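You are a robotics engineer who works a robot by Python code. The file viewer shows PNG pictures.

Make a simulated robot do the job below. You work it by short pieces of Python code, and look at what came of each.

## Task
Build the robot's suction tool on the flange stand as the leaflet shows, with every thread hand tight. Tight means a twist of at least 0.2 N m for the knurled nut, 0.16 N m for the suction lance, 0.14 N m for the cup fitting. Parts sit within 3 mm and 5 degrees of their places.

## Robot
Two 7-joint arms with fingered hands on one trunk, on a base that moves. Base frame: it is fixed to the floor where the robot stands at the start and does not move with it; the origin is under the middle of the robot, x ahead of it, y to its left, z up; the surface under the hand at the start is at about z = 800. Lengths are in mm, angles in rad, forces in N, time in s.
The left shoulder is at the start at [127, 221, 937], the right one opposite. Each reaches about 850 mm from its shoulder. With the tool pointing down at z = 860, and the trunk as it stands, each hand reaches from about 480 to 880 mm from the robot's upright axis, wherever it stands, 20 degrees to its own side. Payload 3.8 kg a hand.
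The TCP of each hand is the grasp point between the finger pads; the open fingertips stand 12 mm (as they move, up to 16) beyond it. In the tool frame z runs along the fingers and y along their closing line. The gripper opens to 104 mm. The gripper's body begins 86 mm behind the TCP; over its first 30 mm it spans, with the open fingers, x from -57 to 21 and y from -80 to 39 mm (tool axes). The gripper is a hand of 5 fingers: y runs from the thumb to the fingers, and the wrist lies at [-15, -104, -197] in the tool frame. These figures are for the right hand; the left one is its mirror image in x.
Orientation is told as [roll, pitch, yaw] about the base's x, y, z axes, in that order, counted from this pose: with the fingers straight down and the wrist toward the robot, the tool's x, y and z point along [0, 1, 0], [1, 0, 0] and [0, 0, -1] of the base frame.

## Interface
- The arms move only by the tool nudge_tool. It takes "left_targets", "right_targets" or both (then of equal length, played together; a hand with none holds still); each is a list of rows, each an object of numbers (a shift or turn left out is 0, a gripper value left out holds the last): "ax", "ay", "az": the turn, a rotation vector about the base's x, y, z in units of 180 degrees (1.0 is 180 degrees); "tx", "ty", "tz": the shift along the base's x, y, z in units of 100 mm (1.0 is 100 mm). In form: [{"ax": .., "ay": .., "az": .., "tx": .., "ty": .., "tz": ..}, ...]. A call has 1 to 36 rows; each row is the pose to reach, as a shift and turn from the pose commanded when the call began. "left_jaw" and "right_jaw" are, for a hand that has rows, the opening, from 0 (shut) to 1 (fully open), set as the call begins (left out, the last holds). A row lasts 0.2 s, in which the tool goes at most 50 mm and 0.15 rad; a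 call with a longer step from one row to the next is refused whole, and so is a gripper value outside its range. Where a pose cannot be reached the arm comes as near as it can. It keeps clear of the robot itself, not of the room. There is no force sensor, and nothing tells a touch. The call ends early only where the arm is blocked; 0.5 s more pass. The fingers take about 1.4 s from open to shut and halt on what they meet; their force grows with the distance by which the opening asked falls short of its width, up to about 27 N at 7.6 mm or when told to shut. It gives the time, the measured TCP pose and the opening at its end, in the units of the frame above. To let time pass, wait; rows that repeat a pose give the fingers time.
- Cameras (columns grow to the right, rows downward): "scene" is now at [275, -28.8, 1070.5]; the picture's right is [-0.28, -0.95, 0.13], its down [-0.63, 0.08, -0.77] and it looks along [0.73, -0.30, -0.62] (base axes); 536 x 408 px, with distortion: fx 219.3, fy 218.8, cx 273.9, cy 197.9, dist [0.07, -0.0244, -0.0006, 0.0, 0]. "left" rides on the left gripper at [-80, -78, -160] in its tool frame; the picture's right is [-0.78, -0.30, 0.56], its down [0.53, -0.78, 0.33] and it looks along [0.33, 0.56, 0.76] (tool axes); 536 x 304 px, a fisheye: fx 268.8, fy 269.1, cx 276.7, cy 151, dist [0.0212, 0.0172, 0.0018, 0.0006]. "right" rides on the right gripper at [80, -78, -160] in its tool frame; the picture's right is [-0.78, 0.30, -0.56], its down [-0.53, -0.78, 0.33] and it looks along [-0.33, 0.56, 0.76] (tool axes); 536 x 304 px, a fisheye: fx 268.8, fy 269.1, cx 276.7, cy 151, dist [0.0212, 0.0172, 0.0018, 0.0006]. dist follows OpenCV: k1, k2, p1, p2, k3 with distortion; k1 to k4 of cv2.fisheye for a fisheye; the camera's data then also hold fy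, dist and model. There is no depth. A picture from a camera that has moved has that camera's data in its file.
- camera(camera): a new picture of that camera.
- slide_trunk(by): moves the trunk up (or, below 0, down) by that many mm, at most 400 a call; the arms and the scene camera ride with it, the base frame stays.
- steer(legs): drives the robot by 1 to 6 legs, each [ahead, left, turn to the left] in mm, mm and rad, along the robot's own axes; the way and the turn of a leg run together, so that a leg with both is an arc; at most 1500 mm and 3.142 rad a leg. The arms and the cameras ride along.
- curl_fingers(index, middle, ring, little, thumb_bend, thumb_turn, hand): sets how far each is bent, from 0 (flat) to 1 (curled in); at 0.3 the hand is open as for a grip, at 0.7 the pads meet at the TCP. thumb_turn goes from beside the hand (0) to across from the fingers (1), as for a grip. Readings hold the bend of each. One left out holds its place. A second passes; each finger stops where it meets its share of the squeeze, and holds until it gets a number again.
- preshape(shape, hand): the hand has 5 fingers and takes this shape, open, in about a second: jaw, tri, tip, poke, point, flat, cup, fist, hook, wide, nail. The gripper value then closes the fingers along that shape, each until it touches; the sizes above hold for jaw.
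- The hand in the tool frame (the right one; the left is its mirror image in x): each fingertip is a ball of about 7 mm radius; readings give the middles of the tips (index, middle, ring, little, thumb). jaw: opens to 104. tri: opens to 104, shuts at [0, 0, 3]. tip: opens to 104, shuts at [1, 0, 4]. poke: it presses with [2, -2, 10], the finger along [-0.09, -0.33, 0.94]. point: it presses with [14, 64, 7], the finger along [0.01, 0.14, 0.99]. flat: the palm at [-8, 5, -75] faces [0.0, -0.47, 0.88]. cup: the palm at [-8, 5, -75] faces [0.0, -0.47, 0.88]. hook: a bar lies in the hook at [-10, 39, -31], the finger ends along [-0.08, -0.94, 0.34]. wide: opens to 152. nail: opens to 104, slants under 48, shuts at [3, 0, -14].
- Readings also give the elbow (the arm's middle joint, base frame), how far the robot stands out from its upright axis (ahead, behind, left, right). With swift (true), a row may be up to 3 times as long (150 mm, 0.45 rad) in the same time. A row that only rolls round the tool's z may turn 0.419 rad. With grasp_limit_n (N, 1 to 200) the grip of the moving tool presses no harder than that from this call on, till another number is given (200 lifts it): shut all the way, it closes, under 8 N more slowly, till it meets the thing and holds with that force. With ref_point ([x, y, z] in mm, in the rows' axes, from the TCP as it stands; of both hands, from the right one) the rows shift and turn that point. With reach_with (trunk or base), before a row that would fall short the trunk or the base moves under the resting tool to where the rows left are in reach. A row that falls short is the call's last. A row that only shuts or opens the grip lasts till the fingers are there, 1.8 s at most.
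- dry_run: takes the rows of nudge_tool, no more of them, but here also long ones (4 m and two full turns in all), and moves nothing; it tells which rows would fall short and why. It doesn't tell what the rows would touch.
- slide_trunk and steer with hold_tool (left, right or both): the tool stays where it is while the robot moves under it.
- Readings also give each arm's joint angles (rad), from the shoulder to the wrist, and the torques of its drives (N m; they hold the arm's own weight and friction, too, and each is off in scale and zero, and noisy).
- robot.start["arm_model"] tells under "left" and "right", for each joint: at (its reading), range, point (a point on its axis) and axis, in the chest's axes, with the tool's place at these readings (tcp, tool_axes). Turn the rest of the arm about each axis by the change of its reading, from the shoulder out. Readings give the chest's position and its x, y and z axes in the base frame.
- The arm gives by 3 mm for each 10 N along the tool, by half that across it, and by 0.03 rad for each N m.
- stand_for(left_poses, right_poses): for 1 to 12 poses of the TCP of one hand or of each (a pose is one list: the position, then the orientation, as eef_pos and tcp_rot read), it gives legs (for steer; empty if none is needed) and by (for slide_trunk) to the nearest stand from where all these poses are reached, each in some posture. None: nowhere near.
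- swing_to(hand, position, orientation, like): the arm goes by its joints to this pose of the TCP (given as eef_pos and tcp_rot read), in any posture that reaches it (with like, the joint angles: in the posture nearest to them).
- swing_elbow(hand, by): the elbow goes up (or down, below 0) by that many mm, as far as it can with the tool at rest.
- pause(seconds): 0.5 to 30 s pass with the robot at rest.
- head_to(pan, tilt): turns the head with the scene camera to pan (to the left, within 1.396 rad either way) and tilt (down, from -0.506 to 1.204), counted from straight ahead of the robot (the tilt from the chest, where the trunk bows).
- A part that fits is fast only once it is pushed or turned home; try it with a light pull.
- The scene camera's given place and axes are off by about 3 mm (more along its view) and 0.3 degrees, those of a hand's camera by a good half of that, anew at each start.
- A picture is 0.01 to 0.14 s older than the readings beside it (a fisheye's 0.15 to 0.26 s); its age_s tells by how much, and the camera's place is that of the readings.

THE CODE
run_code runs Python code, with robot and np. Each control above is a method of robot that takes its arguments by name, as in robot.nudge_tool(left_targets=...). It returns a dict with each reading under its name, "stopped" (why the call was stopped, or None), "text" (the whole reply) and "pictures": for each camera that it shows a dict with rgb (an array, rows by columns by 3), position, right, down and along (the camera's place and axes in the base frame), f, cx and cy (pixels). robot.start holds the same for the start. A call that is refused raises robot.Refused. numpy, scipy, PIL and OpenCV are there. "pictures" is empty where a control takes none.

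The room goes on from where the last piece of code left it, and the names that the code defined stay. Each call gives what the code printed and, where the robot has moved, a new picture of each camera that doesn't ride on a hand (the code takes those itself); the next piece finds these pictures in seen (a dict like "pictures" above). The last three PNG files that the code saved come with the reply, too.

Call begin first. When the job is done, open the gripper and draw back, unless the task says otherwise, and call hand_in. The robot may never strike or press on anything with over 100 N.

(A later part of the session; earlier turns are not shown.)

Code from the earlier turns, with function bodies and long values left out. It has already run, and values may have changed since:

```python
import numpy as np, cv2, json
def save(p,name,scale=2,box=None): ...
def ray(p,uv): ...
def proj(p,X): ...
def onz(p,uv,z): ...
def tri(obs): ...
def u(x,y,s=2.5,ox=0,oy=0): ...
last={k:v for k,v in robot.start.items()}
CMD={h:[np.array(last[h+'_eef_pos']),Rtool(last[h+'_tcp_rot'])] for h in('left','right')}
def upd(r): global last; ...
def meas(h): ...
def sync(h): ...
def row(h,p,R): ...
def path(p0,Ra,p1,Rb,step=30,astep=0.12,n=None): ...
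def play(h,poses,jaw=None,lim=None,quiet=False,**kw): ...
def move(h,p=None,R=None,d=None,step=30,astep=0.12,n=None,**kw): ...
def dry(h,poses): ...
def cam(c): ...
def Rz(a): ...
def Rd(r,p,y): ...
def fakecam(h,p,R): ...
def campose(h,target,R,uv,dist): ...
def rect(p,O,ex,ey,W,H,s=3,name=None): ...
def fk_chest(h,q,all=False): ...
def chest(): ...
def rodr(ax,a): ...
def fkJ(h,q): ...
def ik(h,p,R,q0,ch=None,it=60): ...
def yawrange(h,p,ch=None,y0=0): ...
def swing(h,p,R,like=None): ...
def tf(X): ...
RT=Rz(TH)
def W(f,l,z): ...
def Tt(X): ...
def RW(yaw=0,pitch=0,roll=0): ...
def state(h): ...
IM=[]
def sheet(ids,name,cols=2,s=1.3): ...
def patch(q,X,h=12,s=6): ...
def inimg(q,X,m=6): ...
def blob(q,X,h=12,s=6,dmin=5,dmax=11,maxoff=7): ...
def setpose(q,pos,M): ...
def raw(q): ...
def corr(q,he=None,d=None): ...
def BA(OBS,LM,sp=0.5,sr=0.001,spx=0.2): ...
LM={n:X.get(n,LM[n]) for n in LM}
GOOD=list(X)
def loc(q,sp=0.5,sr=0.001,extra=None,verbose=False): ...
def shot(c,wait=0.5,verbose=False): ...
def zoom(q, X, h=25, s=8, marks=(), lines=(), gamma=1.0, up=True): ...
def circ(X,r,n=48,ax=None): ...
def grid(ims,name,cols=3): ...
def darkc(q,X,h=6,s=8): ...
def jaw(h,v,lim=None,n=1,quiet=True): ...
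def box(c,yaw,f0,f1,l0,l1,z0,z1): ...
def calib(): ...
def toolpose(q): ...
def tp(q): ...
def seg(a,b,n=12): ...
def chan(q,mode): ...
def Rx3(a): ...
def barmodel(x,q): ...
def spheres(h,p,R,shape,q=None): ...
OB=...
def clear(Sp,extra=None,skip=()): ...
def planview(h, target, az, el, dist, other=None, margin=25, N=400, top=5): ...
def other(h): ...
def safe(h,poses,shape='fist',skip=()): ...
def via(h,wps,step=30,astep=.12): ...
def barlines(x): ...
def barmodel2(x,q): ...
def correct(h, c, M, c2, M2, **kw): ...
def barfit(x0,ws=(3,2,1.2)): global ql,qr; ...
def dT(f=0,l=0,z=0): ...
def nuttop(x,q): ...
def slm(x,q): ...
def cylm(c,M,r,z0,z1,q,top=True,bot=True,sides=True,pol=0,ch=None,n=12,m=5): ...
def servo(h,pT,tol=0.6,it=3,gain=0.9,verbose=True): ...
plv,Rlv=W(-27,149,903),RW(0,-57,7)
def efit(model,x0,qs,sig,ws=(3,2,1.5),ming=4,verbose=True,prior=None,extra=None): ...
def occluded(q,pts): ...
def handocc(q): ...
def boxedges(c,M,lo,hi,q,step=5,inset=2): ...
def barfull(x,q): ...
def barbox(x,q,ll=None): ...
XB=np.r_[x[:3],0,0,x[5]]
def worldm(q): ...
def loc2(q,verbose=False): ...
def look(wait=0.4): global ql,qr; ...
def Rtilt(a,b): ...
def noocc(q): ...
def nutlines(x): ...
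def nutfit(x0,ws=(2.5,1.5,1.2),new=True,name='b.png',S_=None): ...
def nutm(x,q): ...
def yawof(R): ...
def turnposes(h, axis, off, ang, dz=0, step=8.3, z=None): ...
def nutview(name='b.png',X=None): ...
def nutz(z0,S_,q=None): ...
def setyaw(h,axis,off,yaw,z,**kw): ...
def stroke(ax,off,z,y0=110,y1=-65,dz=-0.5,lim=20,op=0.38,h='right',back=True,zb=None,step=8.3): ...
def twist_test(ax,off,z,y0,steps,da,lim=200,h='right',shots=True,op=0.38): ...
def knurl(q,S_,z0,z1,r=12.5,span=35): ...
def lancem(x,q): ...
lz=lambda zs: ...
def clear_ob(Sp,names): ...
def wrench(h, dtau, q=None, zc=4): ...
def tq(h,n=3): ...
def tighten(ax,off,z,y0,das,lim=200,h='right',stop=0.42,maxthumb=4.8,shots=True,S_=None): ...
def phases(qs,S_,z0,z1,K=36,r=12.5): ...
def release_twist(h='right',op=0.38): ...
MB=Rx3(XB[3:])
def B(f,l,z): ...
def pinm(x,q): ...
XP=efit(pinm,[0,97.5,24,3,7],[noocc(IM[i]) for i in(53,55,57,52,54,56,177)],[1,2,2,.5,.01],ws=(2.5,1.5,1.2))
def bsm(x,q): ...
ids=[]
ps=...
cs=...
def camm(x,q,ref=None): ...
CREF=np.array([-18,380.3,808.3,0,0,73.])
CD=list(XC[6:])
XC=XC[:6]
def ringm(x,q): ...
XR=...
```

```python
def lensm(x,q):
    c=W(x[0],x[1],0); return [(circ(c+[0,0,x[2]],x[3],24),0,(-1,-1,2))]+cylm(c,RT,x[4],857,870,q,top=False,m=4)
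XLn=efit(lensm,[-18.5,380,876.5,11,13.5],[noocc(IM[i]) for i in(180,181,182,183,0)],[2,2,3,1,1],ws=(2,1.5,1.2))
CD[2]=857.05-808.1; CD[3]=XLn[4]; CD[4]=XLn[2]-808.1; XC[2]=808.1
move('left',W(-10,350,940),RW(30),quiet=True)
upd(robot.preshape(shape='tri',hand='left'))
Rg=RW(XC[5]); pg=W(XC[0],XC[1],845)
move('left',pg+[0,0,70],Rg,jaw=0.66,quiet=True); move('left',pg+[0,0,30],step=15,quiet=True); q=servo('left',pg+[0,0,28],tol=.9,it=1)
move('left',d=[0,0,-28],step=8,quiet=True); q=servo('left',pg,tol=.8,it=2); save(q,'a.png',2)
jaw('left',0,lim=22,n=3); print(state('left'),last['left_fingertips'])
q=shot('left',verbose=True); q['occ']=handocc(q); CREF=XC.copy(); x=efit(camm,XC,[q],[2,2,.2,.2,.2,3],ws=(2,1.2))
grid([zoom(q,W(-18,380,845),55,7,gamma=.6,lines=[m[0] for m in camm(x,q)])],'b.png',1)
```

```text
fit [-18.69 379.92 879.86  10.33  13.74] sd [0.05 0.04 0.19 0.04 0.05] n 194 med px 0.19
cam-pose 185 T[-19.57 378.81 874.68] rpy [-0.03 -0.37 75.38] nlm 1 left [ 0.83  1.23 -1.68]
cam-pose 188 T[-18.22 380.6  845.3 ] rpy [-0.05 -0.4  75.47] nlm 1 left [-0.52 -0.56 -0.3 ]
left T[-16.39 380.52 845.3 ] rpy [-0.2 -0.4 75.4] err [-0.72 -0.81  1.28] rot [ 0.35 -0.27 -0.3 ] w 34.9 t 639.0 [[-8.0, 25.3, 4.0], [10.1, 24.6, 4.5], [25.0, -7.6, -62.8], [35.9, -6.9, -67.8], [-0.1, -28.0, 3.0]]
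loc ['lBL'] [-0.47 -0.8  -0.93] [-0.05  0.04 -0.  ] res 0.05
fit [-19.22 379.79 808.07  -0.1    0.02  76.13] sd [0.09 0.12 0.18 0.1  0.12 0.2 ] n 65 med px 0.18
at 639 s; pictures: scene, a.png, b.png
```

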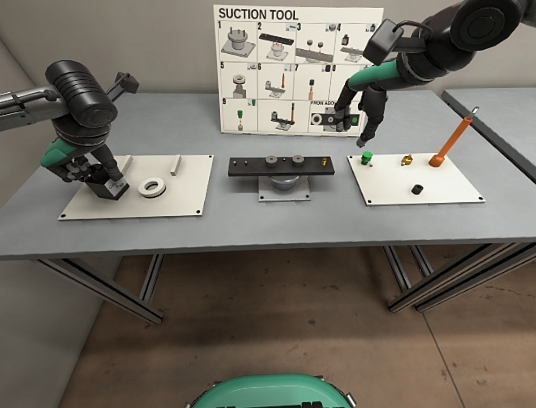

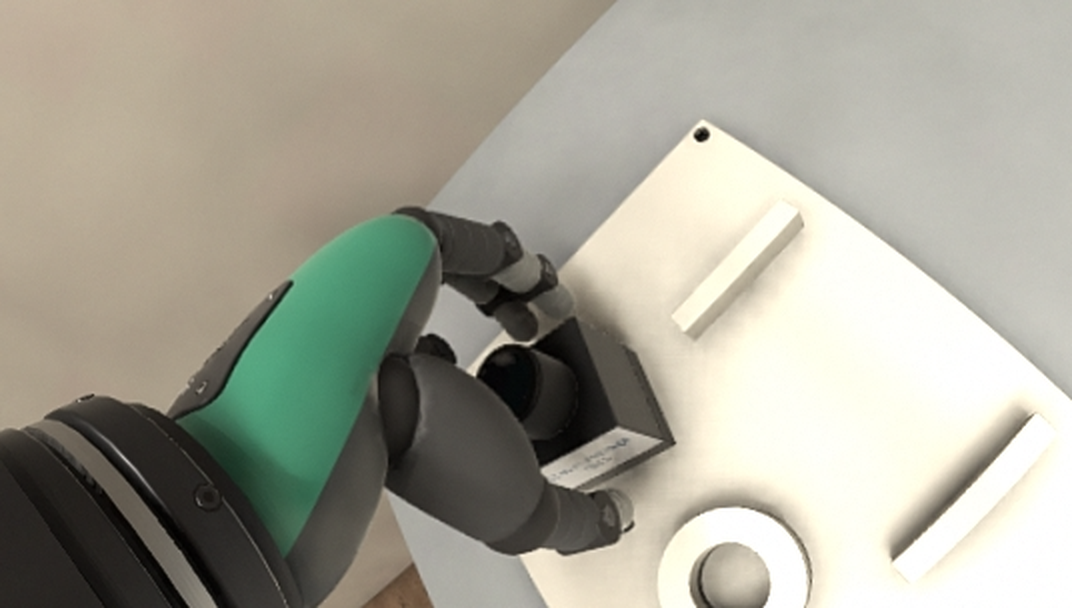

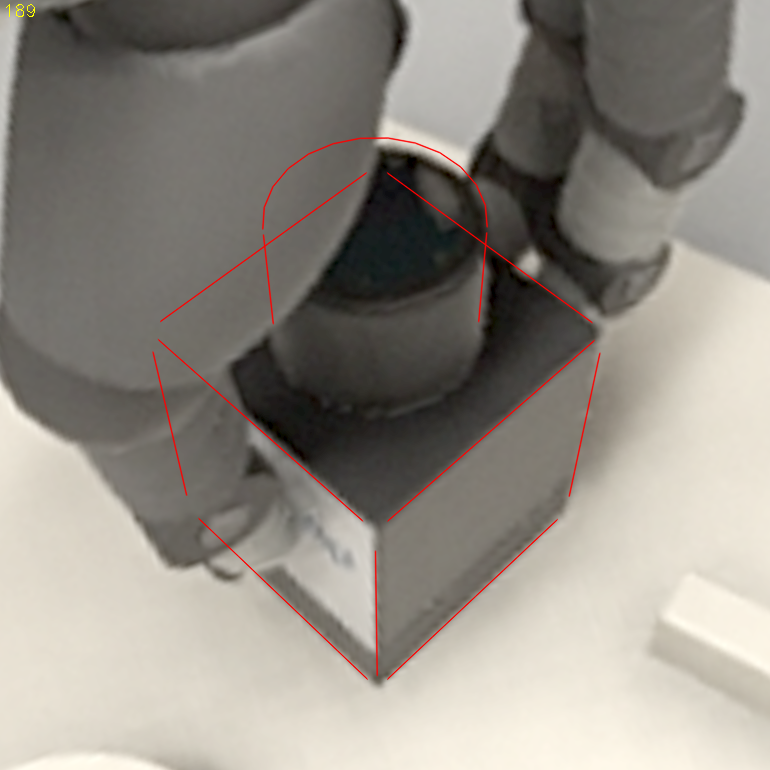

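```python
move('left',d=[0,0,20],step=7,quiet=True); move('left',d=[0,0,110],step=22,quiet=True)
OB['cam']=[]; del OB['cam']
PC=B(XP[0],XP[1],0)
move('left',PC+[0,0,37+110],RW(-0.65),step=22,astep=.1)
upd(robot.preshape(shape='fist',hand='right'))
sw=[]
for z in(900,950):
    qq,e=ik('left',PC+[0,0,z-865],RW(0),np.array(last['left_joint angles'])); sw.append(spheres('left',PC+[0,0,z-865],RW(0),'tri',qq))
OB['cam']=[(PC+[0,0,z],36) for z in(25,55)]
V=planview('right',PC+[0,0,12],15,8,190,np.vstack(sw),N=2500,margin=18)
```

```text
left T[  -0.05   95.62 1012.8 ] rpy [ 0.1 -0.2 -0.9] err [-0.83 -0.13  0.5 ] rot [ 0.05 -0.23 -0.24] w 34.3 t 646.2
1.16 T [  5.13   5.   937.94] rpy [-52. -52.  54.] clr 20 uv [131. 126.] az/el/d [ 16.   6. 191.] q [ 1.11  0.79 -1.29  2.24 -0.68 -1.08  1.04]
1.38 T [-12.57 -18.67 916.29] rpy [-35. -53.  31.] clr 21 uv [129. 101.] az/el/d [ 12.   8. 199.] q [ 1.16  0.77 -1.39  2.28 -0.61 -1.38  1.15]
1.4 T [  5.11 -20.55 928.53] rpy [-23. -63.  25.] clr 21 uv [ 95. 141.] az/el/d [ 17.  11. 191.] q [ 0.98  0.8  -1.21  2.23 -0.79 -1.16  1.36]
1.41 T [ -2.71  -7.48 938.69] rpy [-31. -70.  36.] clr 26 uv [101. 169.] az/el/d [ 16.   6. 196.] q [ 0.86  0.77 -1.15  2.21 -1.03 -1.04  1.45]
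1.54 T [-10.6  -20.33 935.17] rpy [-30. -69.  28.] clr 29 uv [ 88. 149.] az/el/d [ 12.   6. 193.] q [ 0.98  0.76 -1.3   2.22 -0.99 -1.29  1.39]
at 648 s; pictures: scene
```

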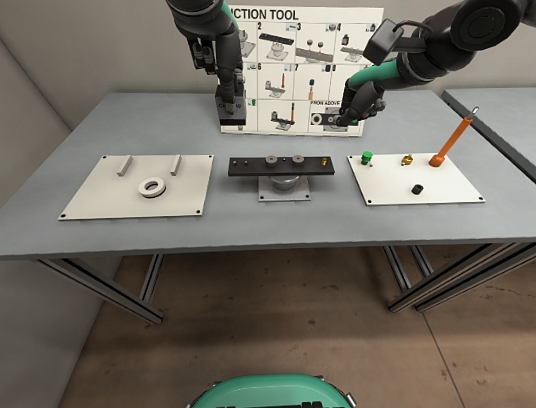

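```python
pv2,Rv2=W(-15,-22,930),RW(28,-62,-28)
ps=via('right',[(W(-30,-90,990),RW(25,-35,-15)),(W(-25,-50,970),Rv2),(pv2,Rv2)]); c=safe('right',ps); print(dry('right',ps)[:100])
if c>20:
    play('right',ps); qr=loc2(shot('right'),True); save(qr,'a.png',2.5); print(Tt(qr['position']),proj(qr,PC+[0,0,110]),proj(qr,PC))
```

```text
clear [52, 64, 77, 92, 93, 90, 93, 92, 86, 79, 72, 52, 31] ikerr 5 q [ 1.86  0.74 -2.1   2.29 -0.53 -1.6   1.74]
every row is in reach
right fingertips at the last pose, as now bent (base frame): [[634.0, -166.0, 
right T[-17.68 -22.85 929.9 ] rpy [-28.4 -61.8  28.2] err [-2.68 -0.85 -0.1 ] rot [-0.26  0.13 -0.16] w 0.0 t 651.0
fit [-1.51  0.72  0.94 -0.06 -0.01 -0.01] sd [0.16 0.19 0.15 0.03 0.04 0.05] n 114 med px 0.09
[-197.1    43.38  910.37] [199.21  43.37] [ 90.13 144.37]
at 651 s; pictures: scene, a.png
```

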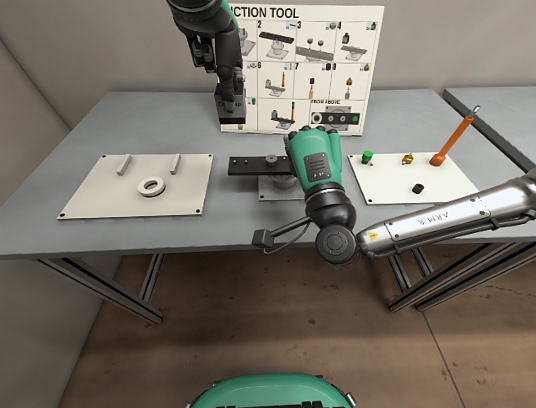

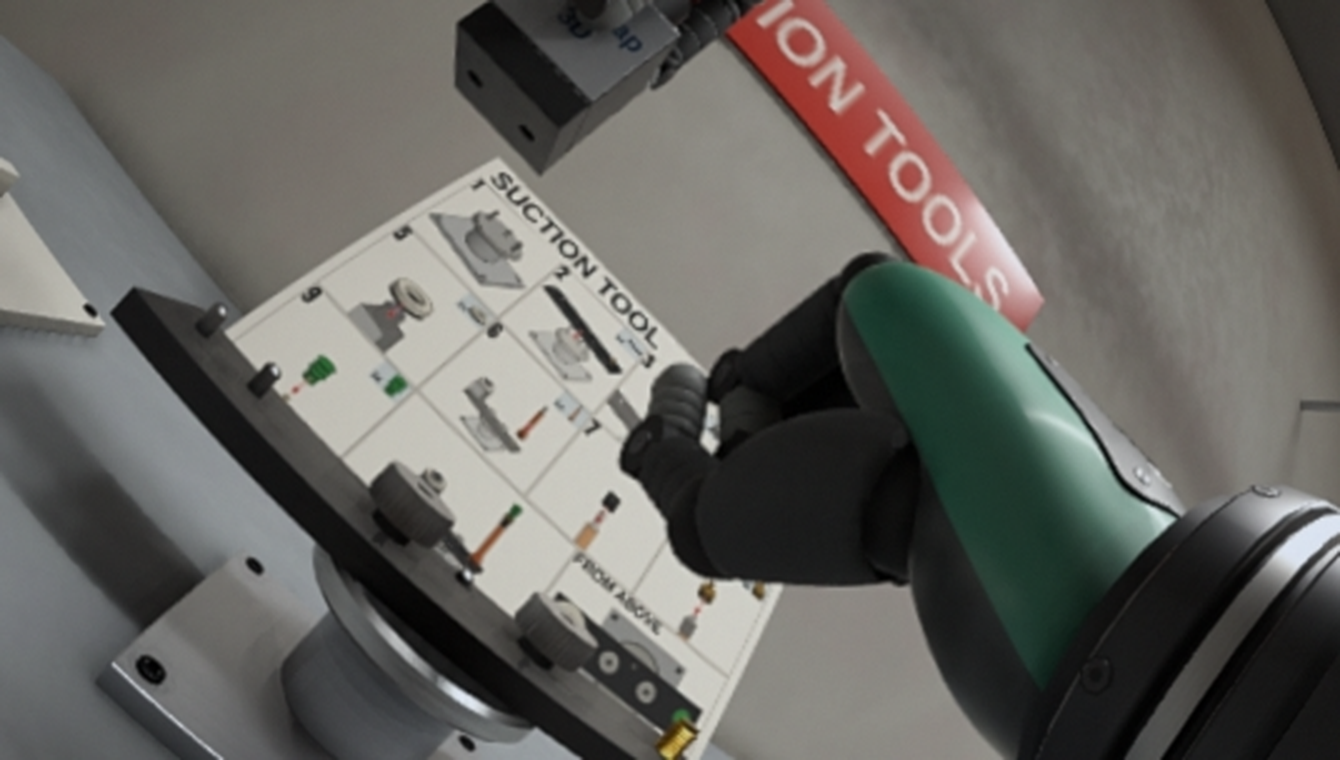

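```python
EXTRA=[lambda q: pinm(XP,q)]
CD[4]=70.5
ql=shot('left',0); ql=loc2(ql,True)
CREF=np.r_[Tt(PC)[:2],975.5,0,0,-0.6]
x=efit(camm,CREF,[ql,qr],[3,3,3,3,3,3],ws=(3,2,1.2))
c=W(*x[:3]); M=Rx3(x[3:])
hl=[c+circ([0,l,0],3)@M.T for l in(-12,12)]
grid([zoom(qr,c+[0,0,10],40,8,gamma=.5,lines=[m[0] for m in camm(x,qr)]+hl),zoom(ql,c+[0,0,30],40,8,gamma=.5,lines=[m[0] for m in camm(x,ql)])],'a.png',2)
correct('left',c,M,PC+[0,0,14],MB,step=15)
def camfit(x0,ws=(2.5,1.5,1.2),name='b.png'):
    global CREF
    look(); CREF=np.array(x0,float); x=efit(camm,x0,[ql,qr],[3,3,3,3,3,3],ws=ws); c=W(*x[:3]); M=Rx3(x[3:])
    print('rel. pins',MB.T@(c-PC),tp(ql))
    grid([zoom(qr,c+[0,0,15],40,8,gamma=.5,lines=[m[0] for m in camm(x,qr)]+[c+circ([0,l,0],3)@M.T for l in(-12,12)]),zoom(ql,c+[0,0,30],40,8,gamma=.5,lines=[m[0] for m in camm(x,ql)])],name,2)
    return x
x=camfit(np.r_[Tt(PC+[0,0,14]),0,0,XB[5]])
```

```text
fit [-0.38  0.14 -0.13 -0.01 -0.06 -0.01] sd [0.46 0.32 0.22 0.05 0.08 0.03] n 110 med px 0.12
fit [ -1.17  95.94 976.09  -0.38  -0.1   -0.68] sd [0.08 0.06 0.05 0.09 0.1  0.17] n 150 med px 0.21
left T[  1.15  96.12 916.5 ] rpy [ 0.5  0.  -0.8] err [-1.64  0.79  0.99] rot [ 0.13 -0.1  -0.2 ] w 34.2 t 653.8
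fit [  0.13  97.08 880.16   0.07   0.41  -0.27] sd [0.1  0.11 0.08 0.15 0.14 0.18] n 121 med px 0.26
rel. pins [-0.66  1.31 14.86] cam-pose 193 T[  1.83  96.53 916.95] rpy [ 0.61 -0.1  -0.73] nlm 2
at 654 s; pictures: scene, a.png, b.png
```

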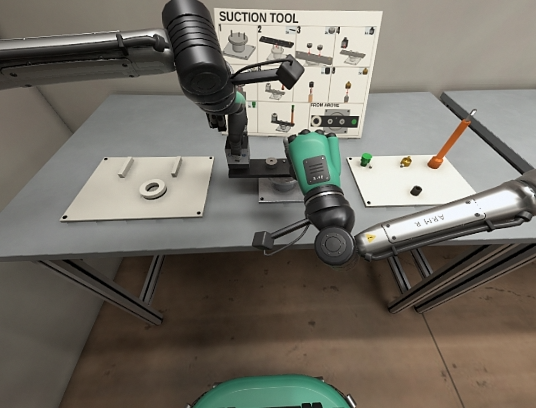

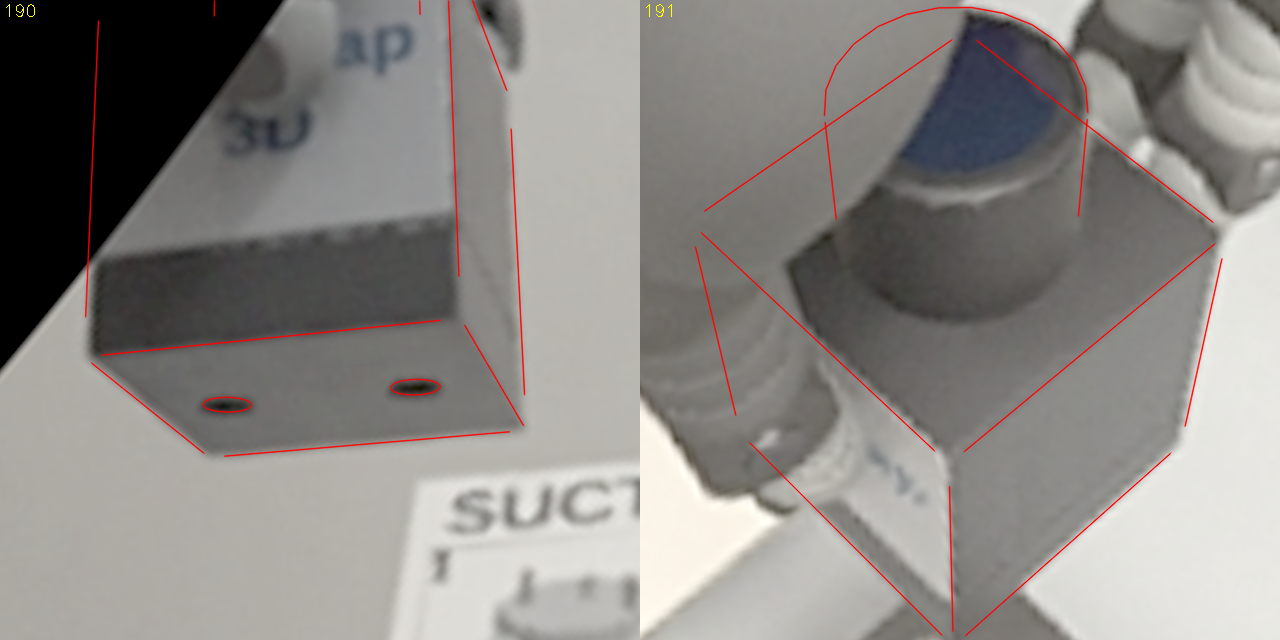

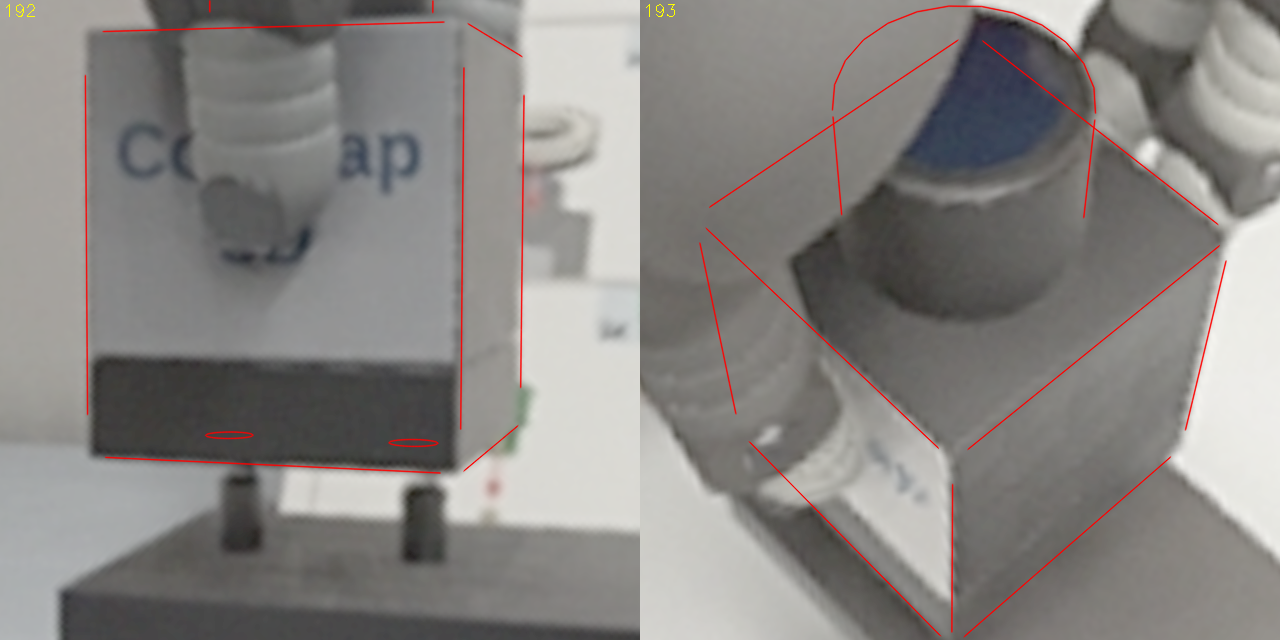

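```python
CD[0]=CD[1]=21.65
correct('left',W(*x[:3]),Rx3(x[3:]),PC+[0,0,12],MB,n=2,quiet=True); x=camfit(np.r_[Tt(PC+[0,0,12]),0,0,XB[5]])
for k in range(3):
    e=(PC-W(*x[:3]))*[1,1,0]
    if np.linalg.norm(e)<0.45: break
    move('left',d=e*.9,n=1,quiet=True); x=camfit(x)
t0=tq('left',2)
move('left',d=[0,0,-5],n=5,quiet=True); x=camfit(x-[0,0,5,0,0,0]); print(wrench('left',tq('left',2)-t0))
```

```text
fit [  0.99  95.46 877.56   0.32   0.16  -1.33] sd [0.1  0.09 0.07 0.12 0.12 0.15] n 123 med px 0.23
rel. pins [ 0.21 -0.3  12.26] cam-pose 195 T[  2.53  95.19 914.28] rpy [ 0.56 -0.62 -1.28] nlm 2
fit [  0.4   94.93 873.18   0.95   0.85  -1.1 ] sd [0.1  0.07 0.07 0.11 0.13 0.16] n 126 med px 0.24
rel. pins [-0.37 -0.83  7.88] cam-pose 197 T[  2.76  94.46 909.52] rpy [ 0.49 -0.4  -1.2 ] nlm 2
[ 1.86 -0.39 -0.2  -0.35  1.87  0.21  0.05]
at 658 s; pictures: scene, b.png
```

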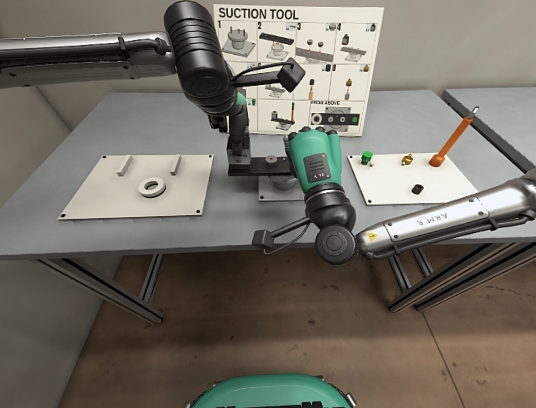

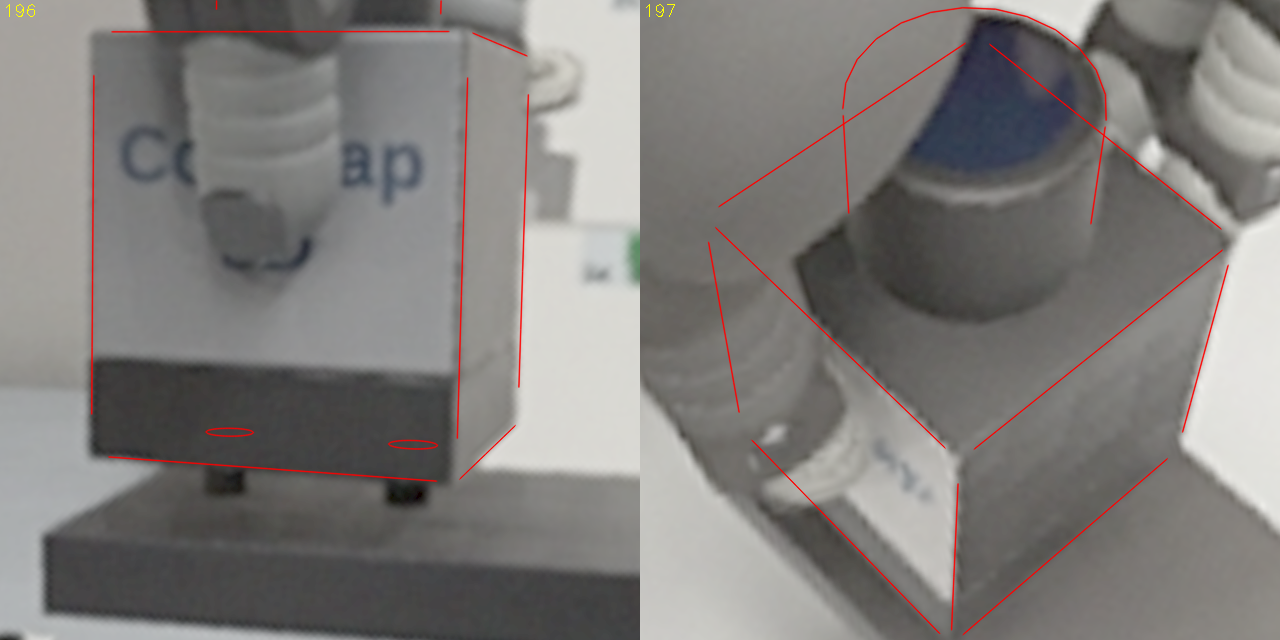

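```python
move('left',d=dT(-1.0,1.1,-1),n=2,quiet=True); move('left',d=[0,0,-3.5],n=4,quiet=True); x=camfit(np.r_[Tt(PC)[:2],x[2]-4,0,0,-.8]); print(wrench('left',tq('left',2)-t0))
if x[2]<870:
    move('left',d=[0,0,-(x[2]-865.3)-1.0],n=4,quiet=True); x=camfit(np.r_[Tt(PC)[:2],865.8,0,0,-.8]); print(wrench('left',tq('left',2)-t0))
```

```text
fit [ -0.17  95.74 869.17   0.59   0.33  -0.2 ] sd [0.1  0.07 0.06 0.11 0.13 0.14] n 121 med px 0.25
rel. pins [-0.95 -0.02  3.87] cam-pose 199 T[  1.84  95.92 905.26] rpy [ 0.52 -0.49 -1.21] nlm 2
[ 0.2   0.15 -0.38  0.16  0.2   0.38  0.02]
fit [ -0.39  95.17 867.26   0.07   0.27  -0.52] sd [0.17 0.08 0.11 0.12 0.19 0.15] n 112 med px 0.3
rel. pins [-1.16 -0.6   1.96] cam-pose 201 T[  1.94  95.53 902.46] rpy [ 0.42 -0.7  -1.23] nlm 2
[-0.27 -0.32 -5.68 -0.36 -0.33  5.67  0.02]
at 663 s; pictures: scene, b.png
```

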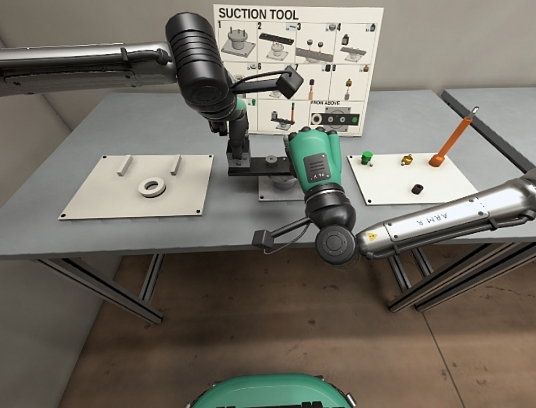

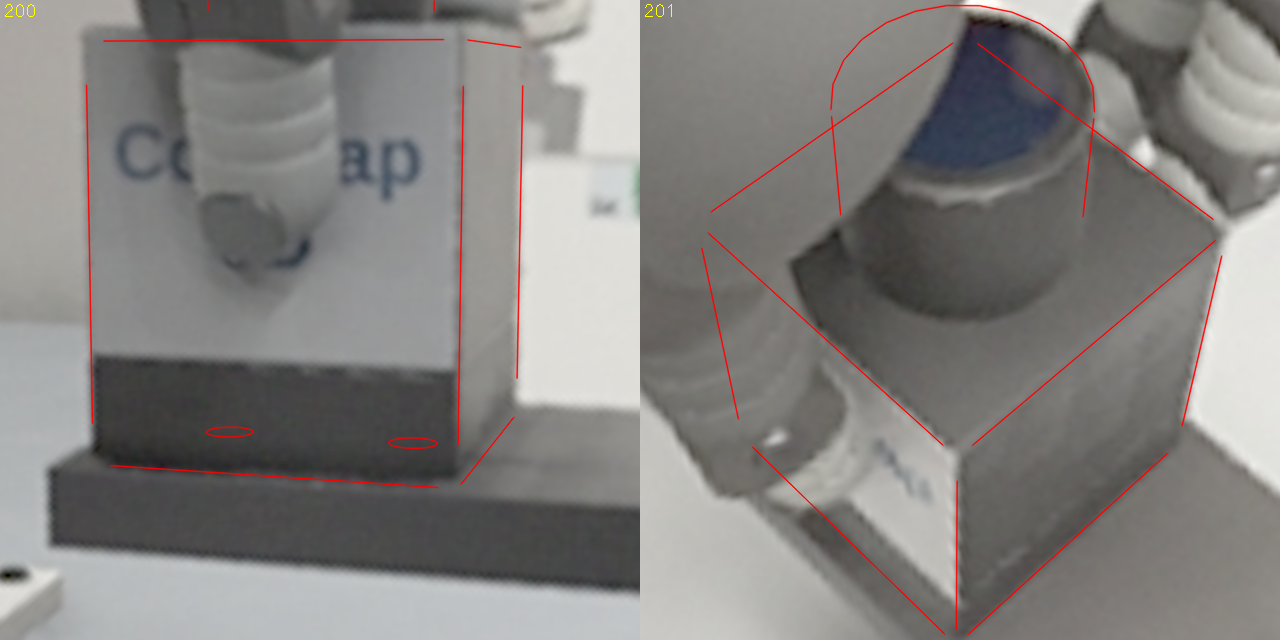

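```python
for k in range(4):
    move('left',d=[0,0,-1.8],n=2,quiet=True,jaw=0,lim=200); x=camfit(np.r_[Tt(PC)[:2],x[2]-.5,0,0,-.6]); w=wrench('left',tq('left',2)-t0); print(w,last['left_fingertips'][4])
    if x[2]<865.7 or w[5]>22: break
```

```text
fit [  0.03  95.27 866.56  -0.02   0.14  -0.58] sd [0.11 0.06 0.06 0.11 0.13 0.16] n 112 med px 0.21
rel. pins [-0.74 -0.5   1.26] cam-pose 203 T[  1.63  95.41 902.12] rpy [ 0.34 -0.61 -1.04] nlm 2
[-1.67 -0.71 -8.39 -0.79 -1.76  8.37  0.05] [0.6, -26.2, 3.0]
fit [ -0.07  95.33 867.     0.08   0.08  -0.64] sd [0.12 0.07 0.09 0.13 0.16 0.16] n 119 med px 0.3
rel. pins [-0.84 -0.44  1.7 ] cam-pose 205 T[  1.9   95.42 901.96] rpy [ 0.29 -0.6  -1.04] nlm 2
[ -0.03  -1.21 -10.33  -1.25  -0.13  10.33   0.04] [-0.2, -27.0, 3.0]
fit [ -0.    95.36 866.74   0.04   0.14  -0.74] sd [0.12 0.08 0.12 0.12 0.15 0.16] n 114 med px 0.28
rel. pins [-0.78 -0.41  1.44] cam-pose 207 T[  1.77  95.21 901.85] rpy [ 0.3  -0.67 -0.95] nlm 2
[ -1.29  -2.51 -11.58  -2.59  -1.39  11.55   0.08] [-0.2, -27.0, 3.0]
fit [  0.08  95.45 866.61   0.04   0.02  -0.76] sd [0.1  0.07 0.06 0.1  0.13 0.15] n 117 med px 0.2
rel. pins [-0.69 -0.32  1.31] cam-pose 209 T[  2.    95.81 901.3 ] rpy [ 0.16 -0.78 -1.06] nlm 2
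[ -1.8   -2.04 -14.83  -2.15  -1.96  14.79   0.03] [-0.2, -27.0, 3.0]
at 670 s; pictures: scene, b.png
```

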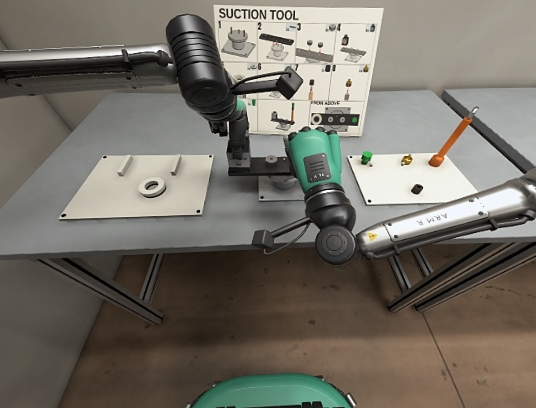

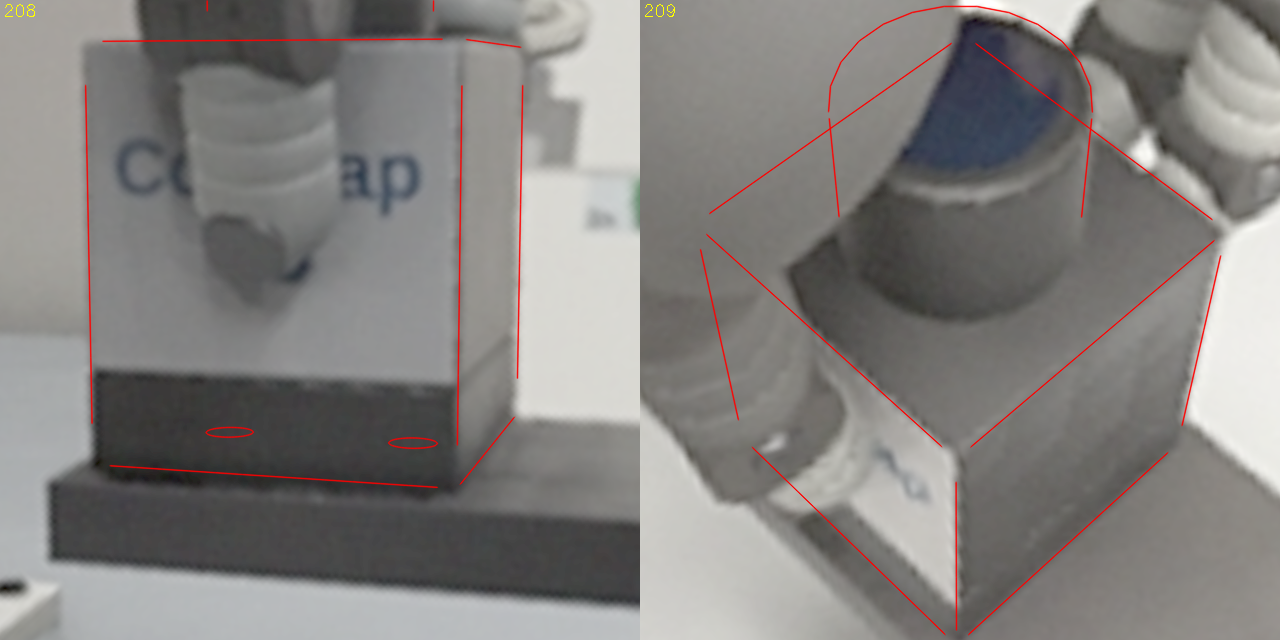

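```python
c=W(*x[:3]); 
def sq(z,a=21.65): return np.array([[c[0],c[1],z]])+np.array([[-a,a,0],[-a,-a,0],[a,-a,0]])@MB.T
ims=[zoom(q,PC+dT(-20,0,3),(34,10),19,gamma=.45,lines=L_) for q,L_ in[(IM[198],[]),(IM[200],[]),(qr,[]),(qr,[sq(865.3),(sq(866.6),(0,255,0))]+[m[0] for m in barbox(XB,qr)])]]
grid(ims,'a.png',1)
```

```text
at 670 s; pictures: a.png
```

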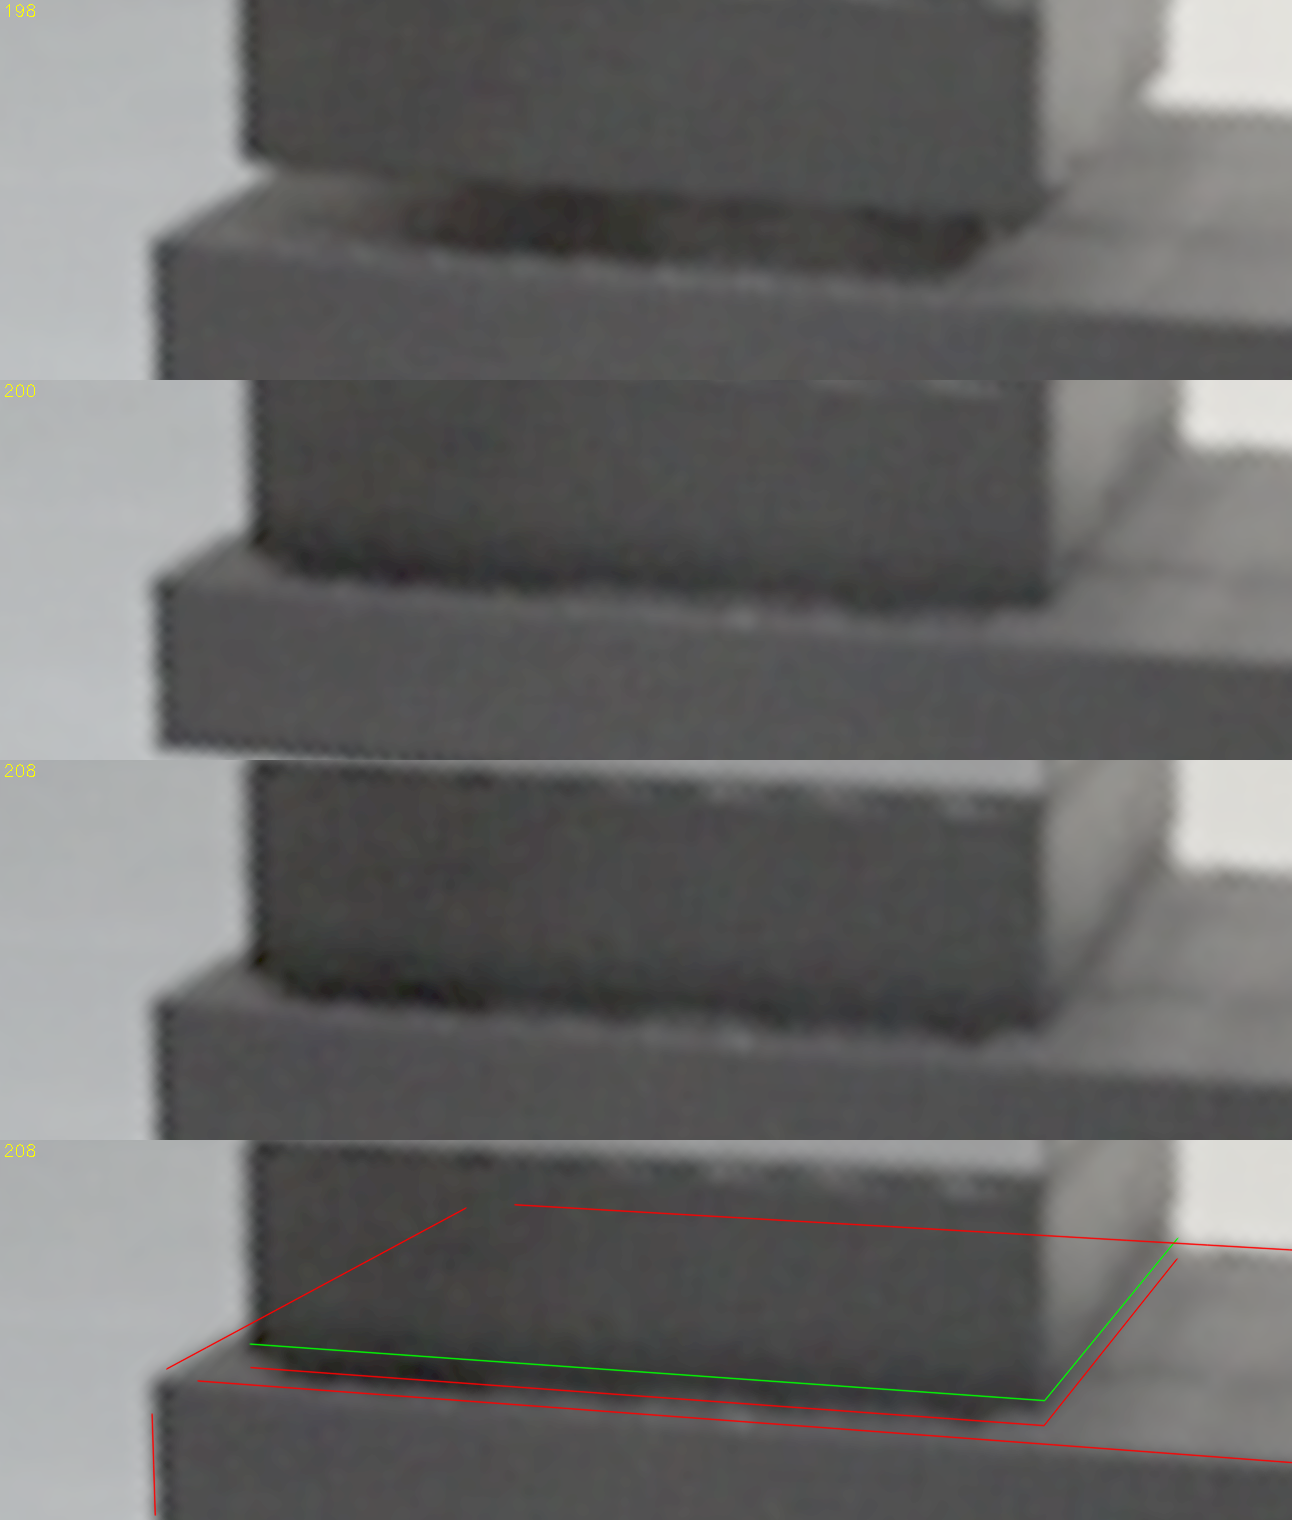

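```python
for k in range(5):
    move('left',d=dT(0.3,0.3,-2),n=2,quiet=True); x=camfit(np.r_[Tt(PC)[:2],x[2]-.4,0,0,-.6]); w=wrench('left',tq('left',2)-t0); print(w,last['left_fingertips'][4],CMD['left'][0][2])
    if x[2]<865.8 or w[5]>25: break
grid([zoom(qr,PC+dT(-20,0,3),(34,10),19,gamma=.45)],'a.png',1)
```

```text
fit [  0.03  95.35 866.44  -0.15   0.28  -0.82] sd [0.12 0.06 0.06 0.1  0.14 0.15] n 114 med px 0.19
rel. pins [-0.74 -0.41  1.14] cam-pose 211 T[  2.11  95.82 901.24] rpy [ 0.16 -0.78 -1.1 ] nlm 2
[  0.18  -2.09 -16.38  -2.16   0.02  16.37   0.09] [-0.8, -28.3, 3.1] 889.0969635530209
fit [  0.05  95.4  866.41   0.01   0.19  -0.68] sd [0.15 0.07 0.06 0.11 0.16 0.16] n 114 med px 0.26
rel. pins [-0.73 -0.36  1.11] cam-pose 213 T[  2.12  95.94 901.07] rpy [ 0.09 -0.89 -1.18] nlm 2
[ -0.16  -0.58 -20.44  -0.6   -0.44  20.44   0.03] [-0.8, -28.3, 3.1] 887.0969635530209
fit [  0.17  95.34 866.51  -0.02   0.13  -0.72] sd [0.11 0.06 0.07 0.11 0.14 0.17] n 116 med px 0.27
rel. pins [-0.6  -0.43  1.21] cam-pose 215 T[  2.32  95.95 900.92] rpy [ 0.07 -0.87 -1.17] nlm 2
[  1.74  -1.36 -22.24  -1.36   1.47  22.26   0.  ] [-0.8, -28.3, 3.1] 885.0969635530209
fit [  0.15  95.31 866.46  -0.1    0.14  -0.91] sd [0.12 0.07 0.07 0.11 0.15 0.17] n 116 med px 0.23
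rel. pins [-0.63 -0.45  1.16] cam-pose 217 T[  2.21  95.89 900.74] rpy [ 0.01 -1.02 -1.18] nlm 2
[  0.89  -0.96 -25.75  -0.96   0.49  25.76   0.05] [-0.8, -28.3, 3.1] 883.0969635530209
at 676 s; pictures: scene, b.png, a.png
```

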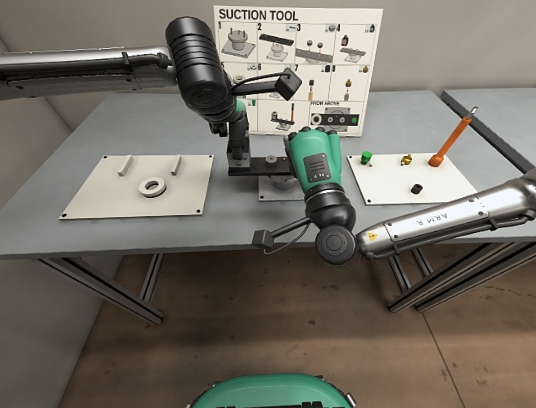

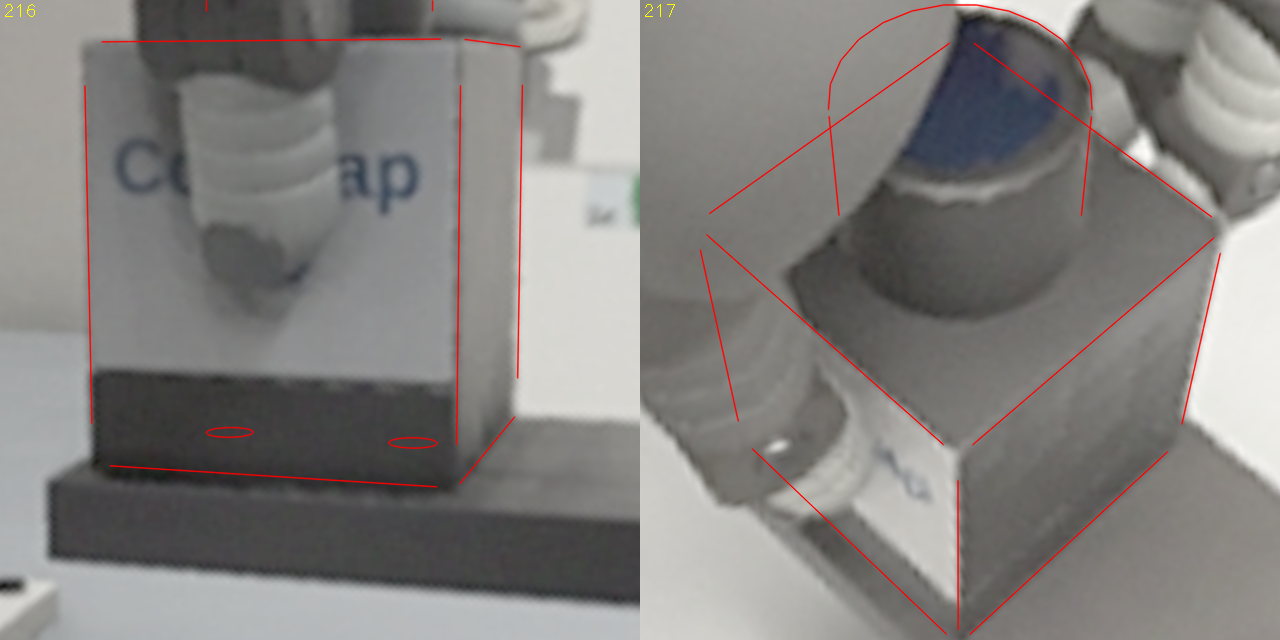

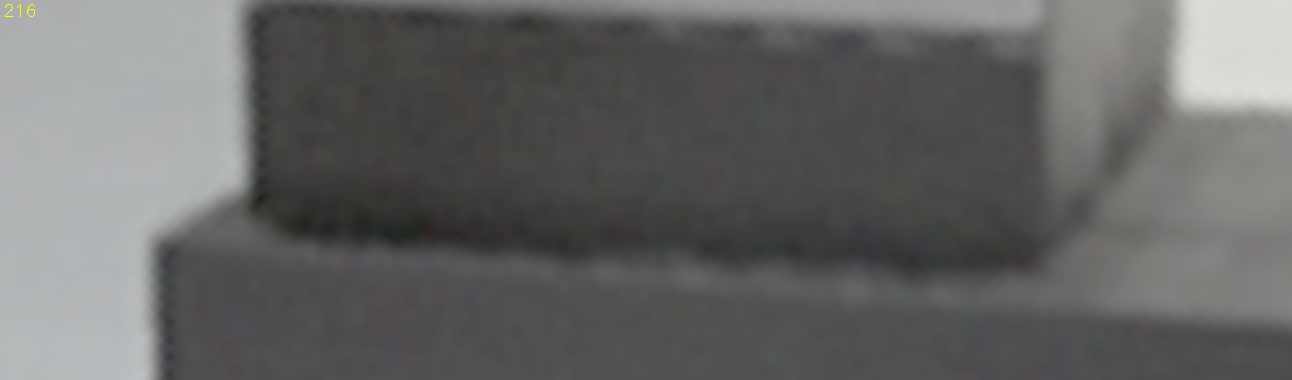

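```python
move('left',d=[0,0,901-CMD['left'][0][2]],step=3,quiet=True); x=camfit(x); print(wrench('left',tq('left',2)-t0))
for k in range(2):
    move('left',d=[0,0,2],n=2,quiet=True); x=camfit(x+[0,0,.5,0,0,0]); print(wrench('left',tq('left',2)-t0),CMD['left'][0][2])
```

```text
fit [  0.12  95.37 866.45  -0.16   0.29  -0.79] sd [0.1  0.06 0.07 0.11 0.12 0.16] n 120 med px 0.21
rel. pins [-0.65 -0.39  1.15] cam-pose 219 T[  2.41  95.96 902.14] rpy [ 0.33 -0.22 -1.26] nlm 2
[ 1.39  2.17  0.53  2.2   1.34 -0.5  -0.02]
fit [  0.22  95.28 866.5   -0.19   0.14  -0.66] sd [0.1  0.06 0.06 0.1  0.13 0.16] n 119 med px 0.21
rel. pins [-0.56 -0.48  1.2 ] cam-pose 221 T[  2.55  95.9  902.29] rpy [ 0.36 -0.16 -1.25] nlm 2
[ 1.85  0.92  5.29  1.    1.86 -5.27 -0.08] 903.0
fit [  0.31  95.43 866.43  -0.27  -0.09  -0.64] sd [0.12 0.07 0.14 0.11 0.15 0.16] n 115 med px 0.27
rel. pins [-0.46 -0.33  1.13] cam-pose 223 T[  2.68  96.02 902.75] rpy [ 0.38 -0.12 -1.3 ] nlm 2
[ 2.41  2.78  8.07  2.89  2.36 -8.05 -0.02] 905.0
at 682 s; pictures: scene, b.png
```

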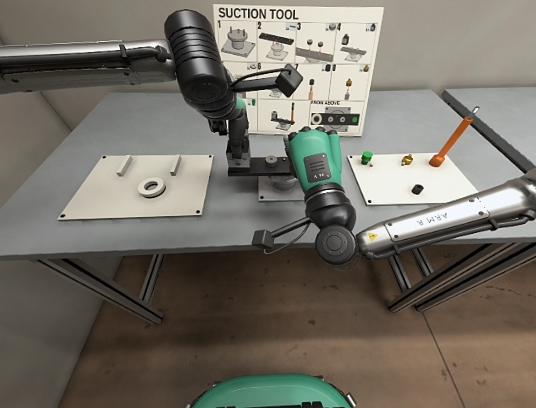

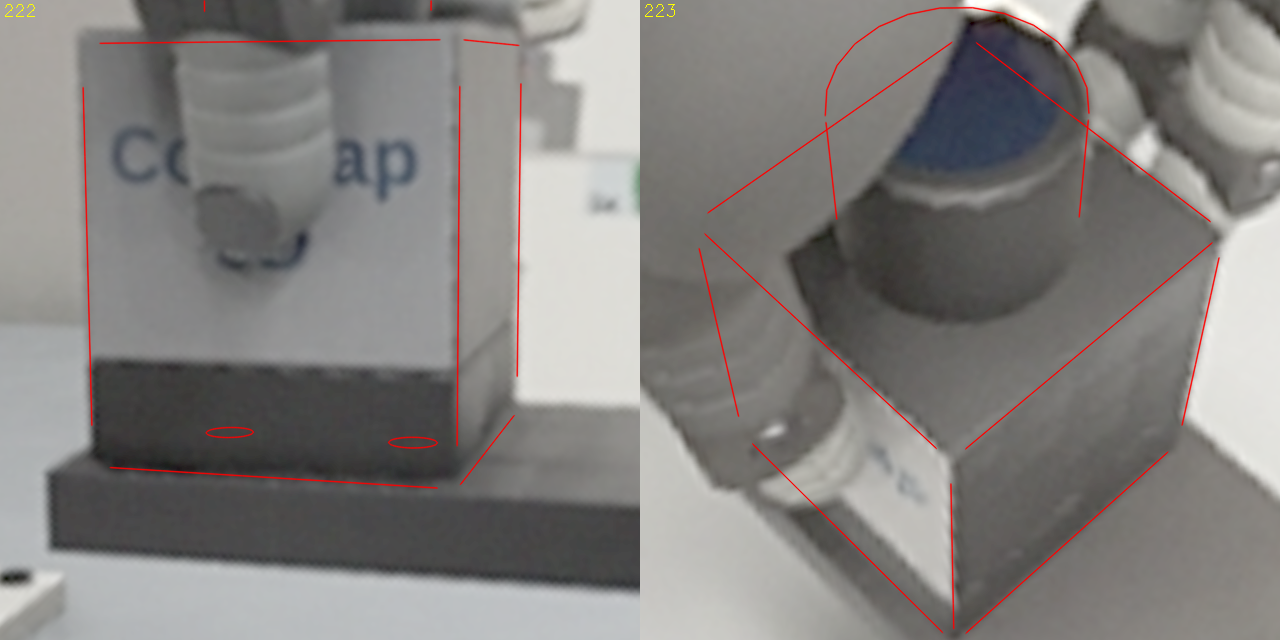

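```python
move('left',d=[0,0,-4],n=2,quiet=True); jaw('left',0.66,n=2); move('left',d=[0,0,65],step=13,quiet=True)
XCAM=camfit(x); CCAM=W(*XCAM[:3]); MCAM=Rx3(XCAM[3:])
Rg=RW(0); pg=W(XR[0],XR[1],820.9)
move('left',np.r_[pg[:2],960],Rg,jaw=0.72,quiet=True); move('left',pg+[0,0,30],step=22,quiet=True); q=servo('left',pg+[0,0,28],tol=.9,it=1)
move('left',d=[0,0,-26],step=8,quiet=True); q=servo('left',pg,tol=.7,it=2)
jaw('left',0,lim=18,n=3); print(state('left'),last['left_fingertips'])
q=shot('left',verbose=True); save(q,'a.png',2)
```

```text
fit [  0.71  95.69 865.5   -0.23  -0.17  -0.86] sd [0.18 0.08 0.08 0.11 0.22 0.16] n 158 med px 0.28
rel. pins [-0.06 -0.06  0.2 ] cam-pose 225 T[  1.99  96.26 966.36] rpy [ 0.38 -0.31 -1.18] nlm 3
cam-pose 227 T[-14.97 297.65 849.19] rpy [-0.01 -0.33 -0.11] nlm 2 left [-0.47 -0.34 -0.29]
cam-pose 229 T[-15.34 297.29 821.53] rpy [ 0.04 -0.23 -0.18] nlm 2 left [-0.1   0.03 -0.63]
left T[-16.14 296.9  820.8 ] rpy [ 0.  -0.2 -0.2] err [-1.92  0.28  0.38] rot [-0.   -0.23 -0.2 ] w 40.4 t 696.2 [[-10.1, 26.5, 4.1], [9.0, 27.8, 4.1], [24.9, -7.6, -60.1], [36.1, -7.7, -66.0], [0.3, -30.0, 3.2]]
loc ['lFR', 'lBR'] [1.29 0.13 0.49] [-0.   -0.05  0.03] res 0.05
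at 697 s; pictures: scene, b.png, a.png
```

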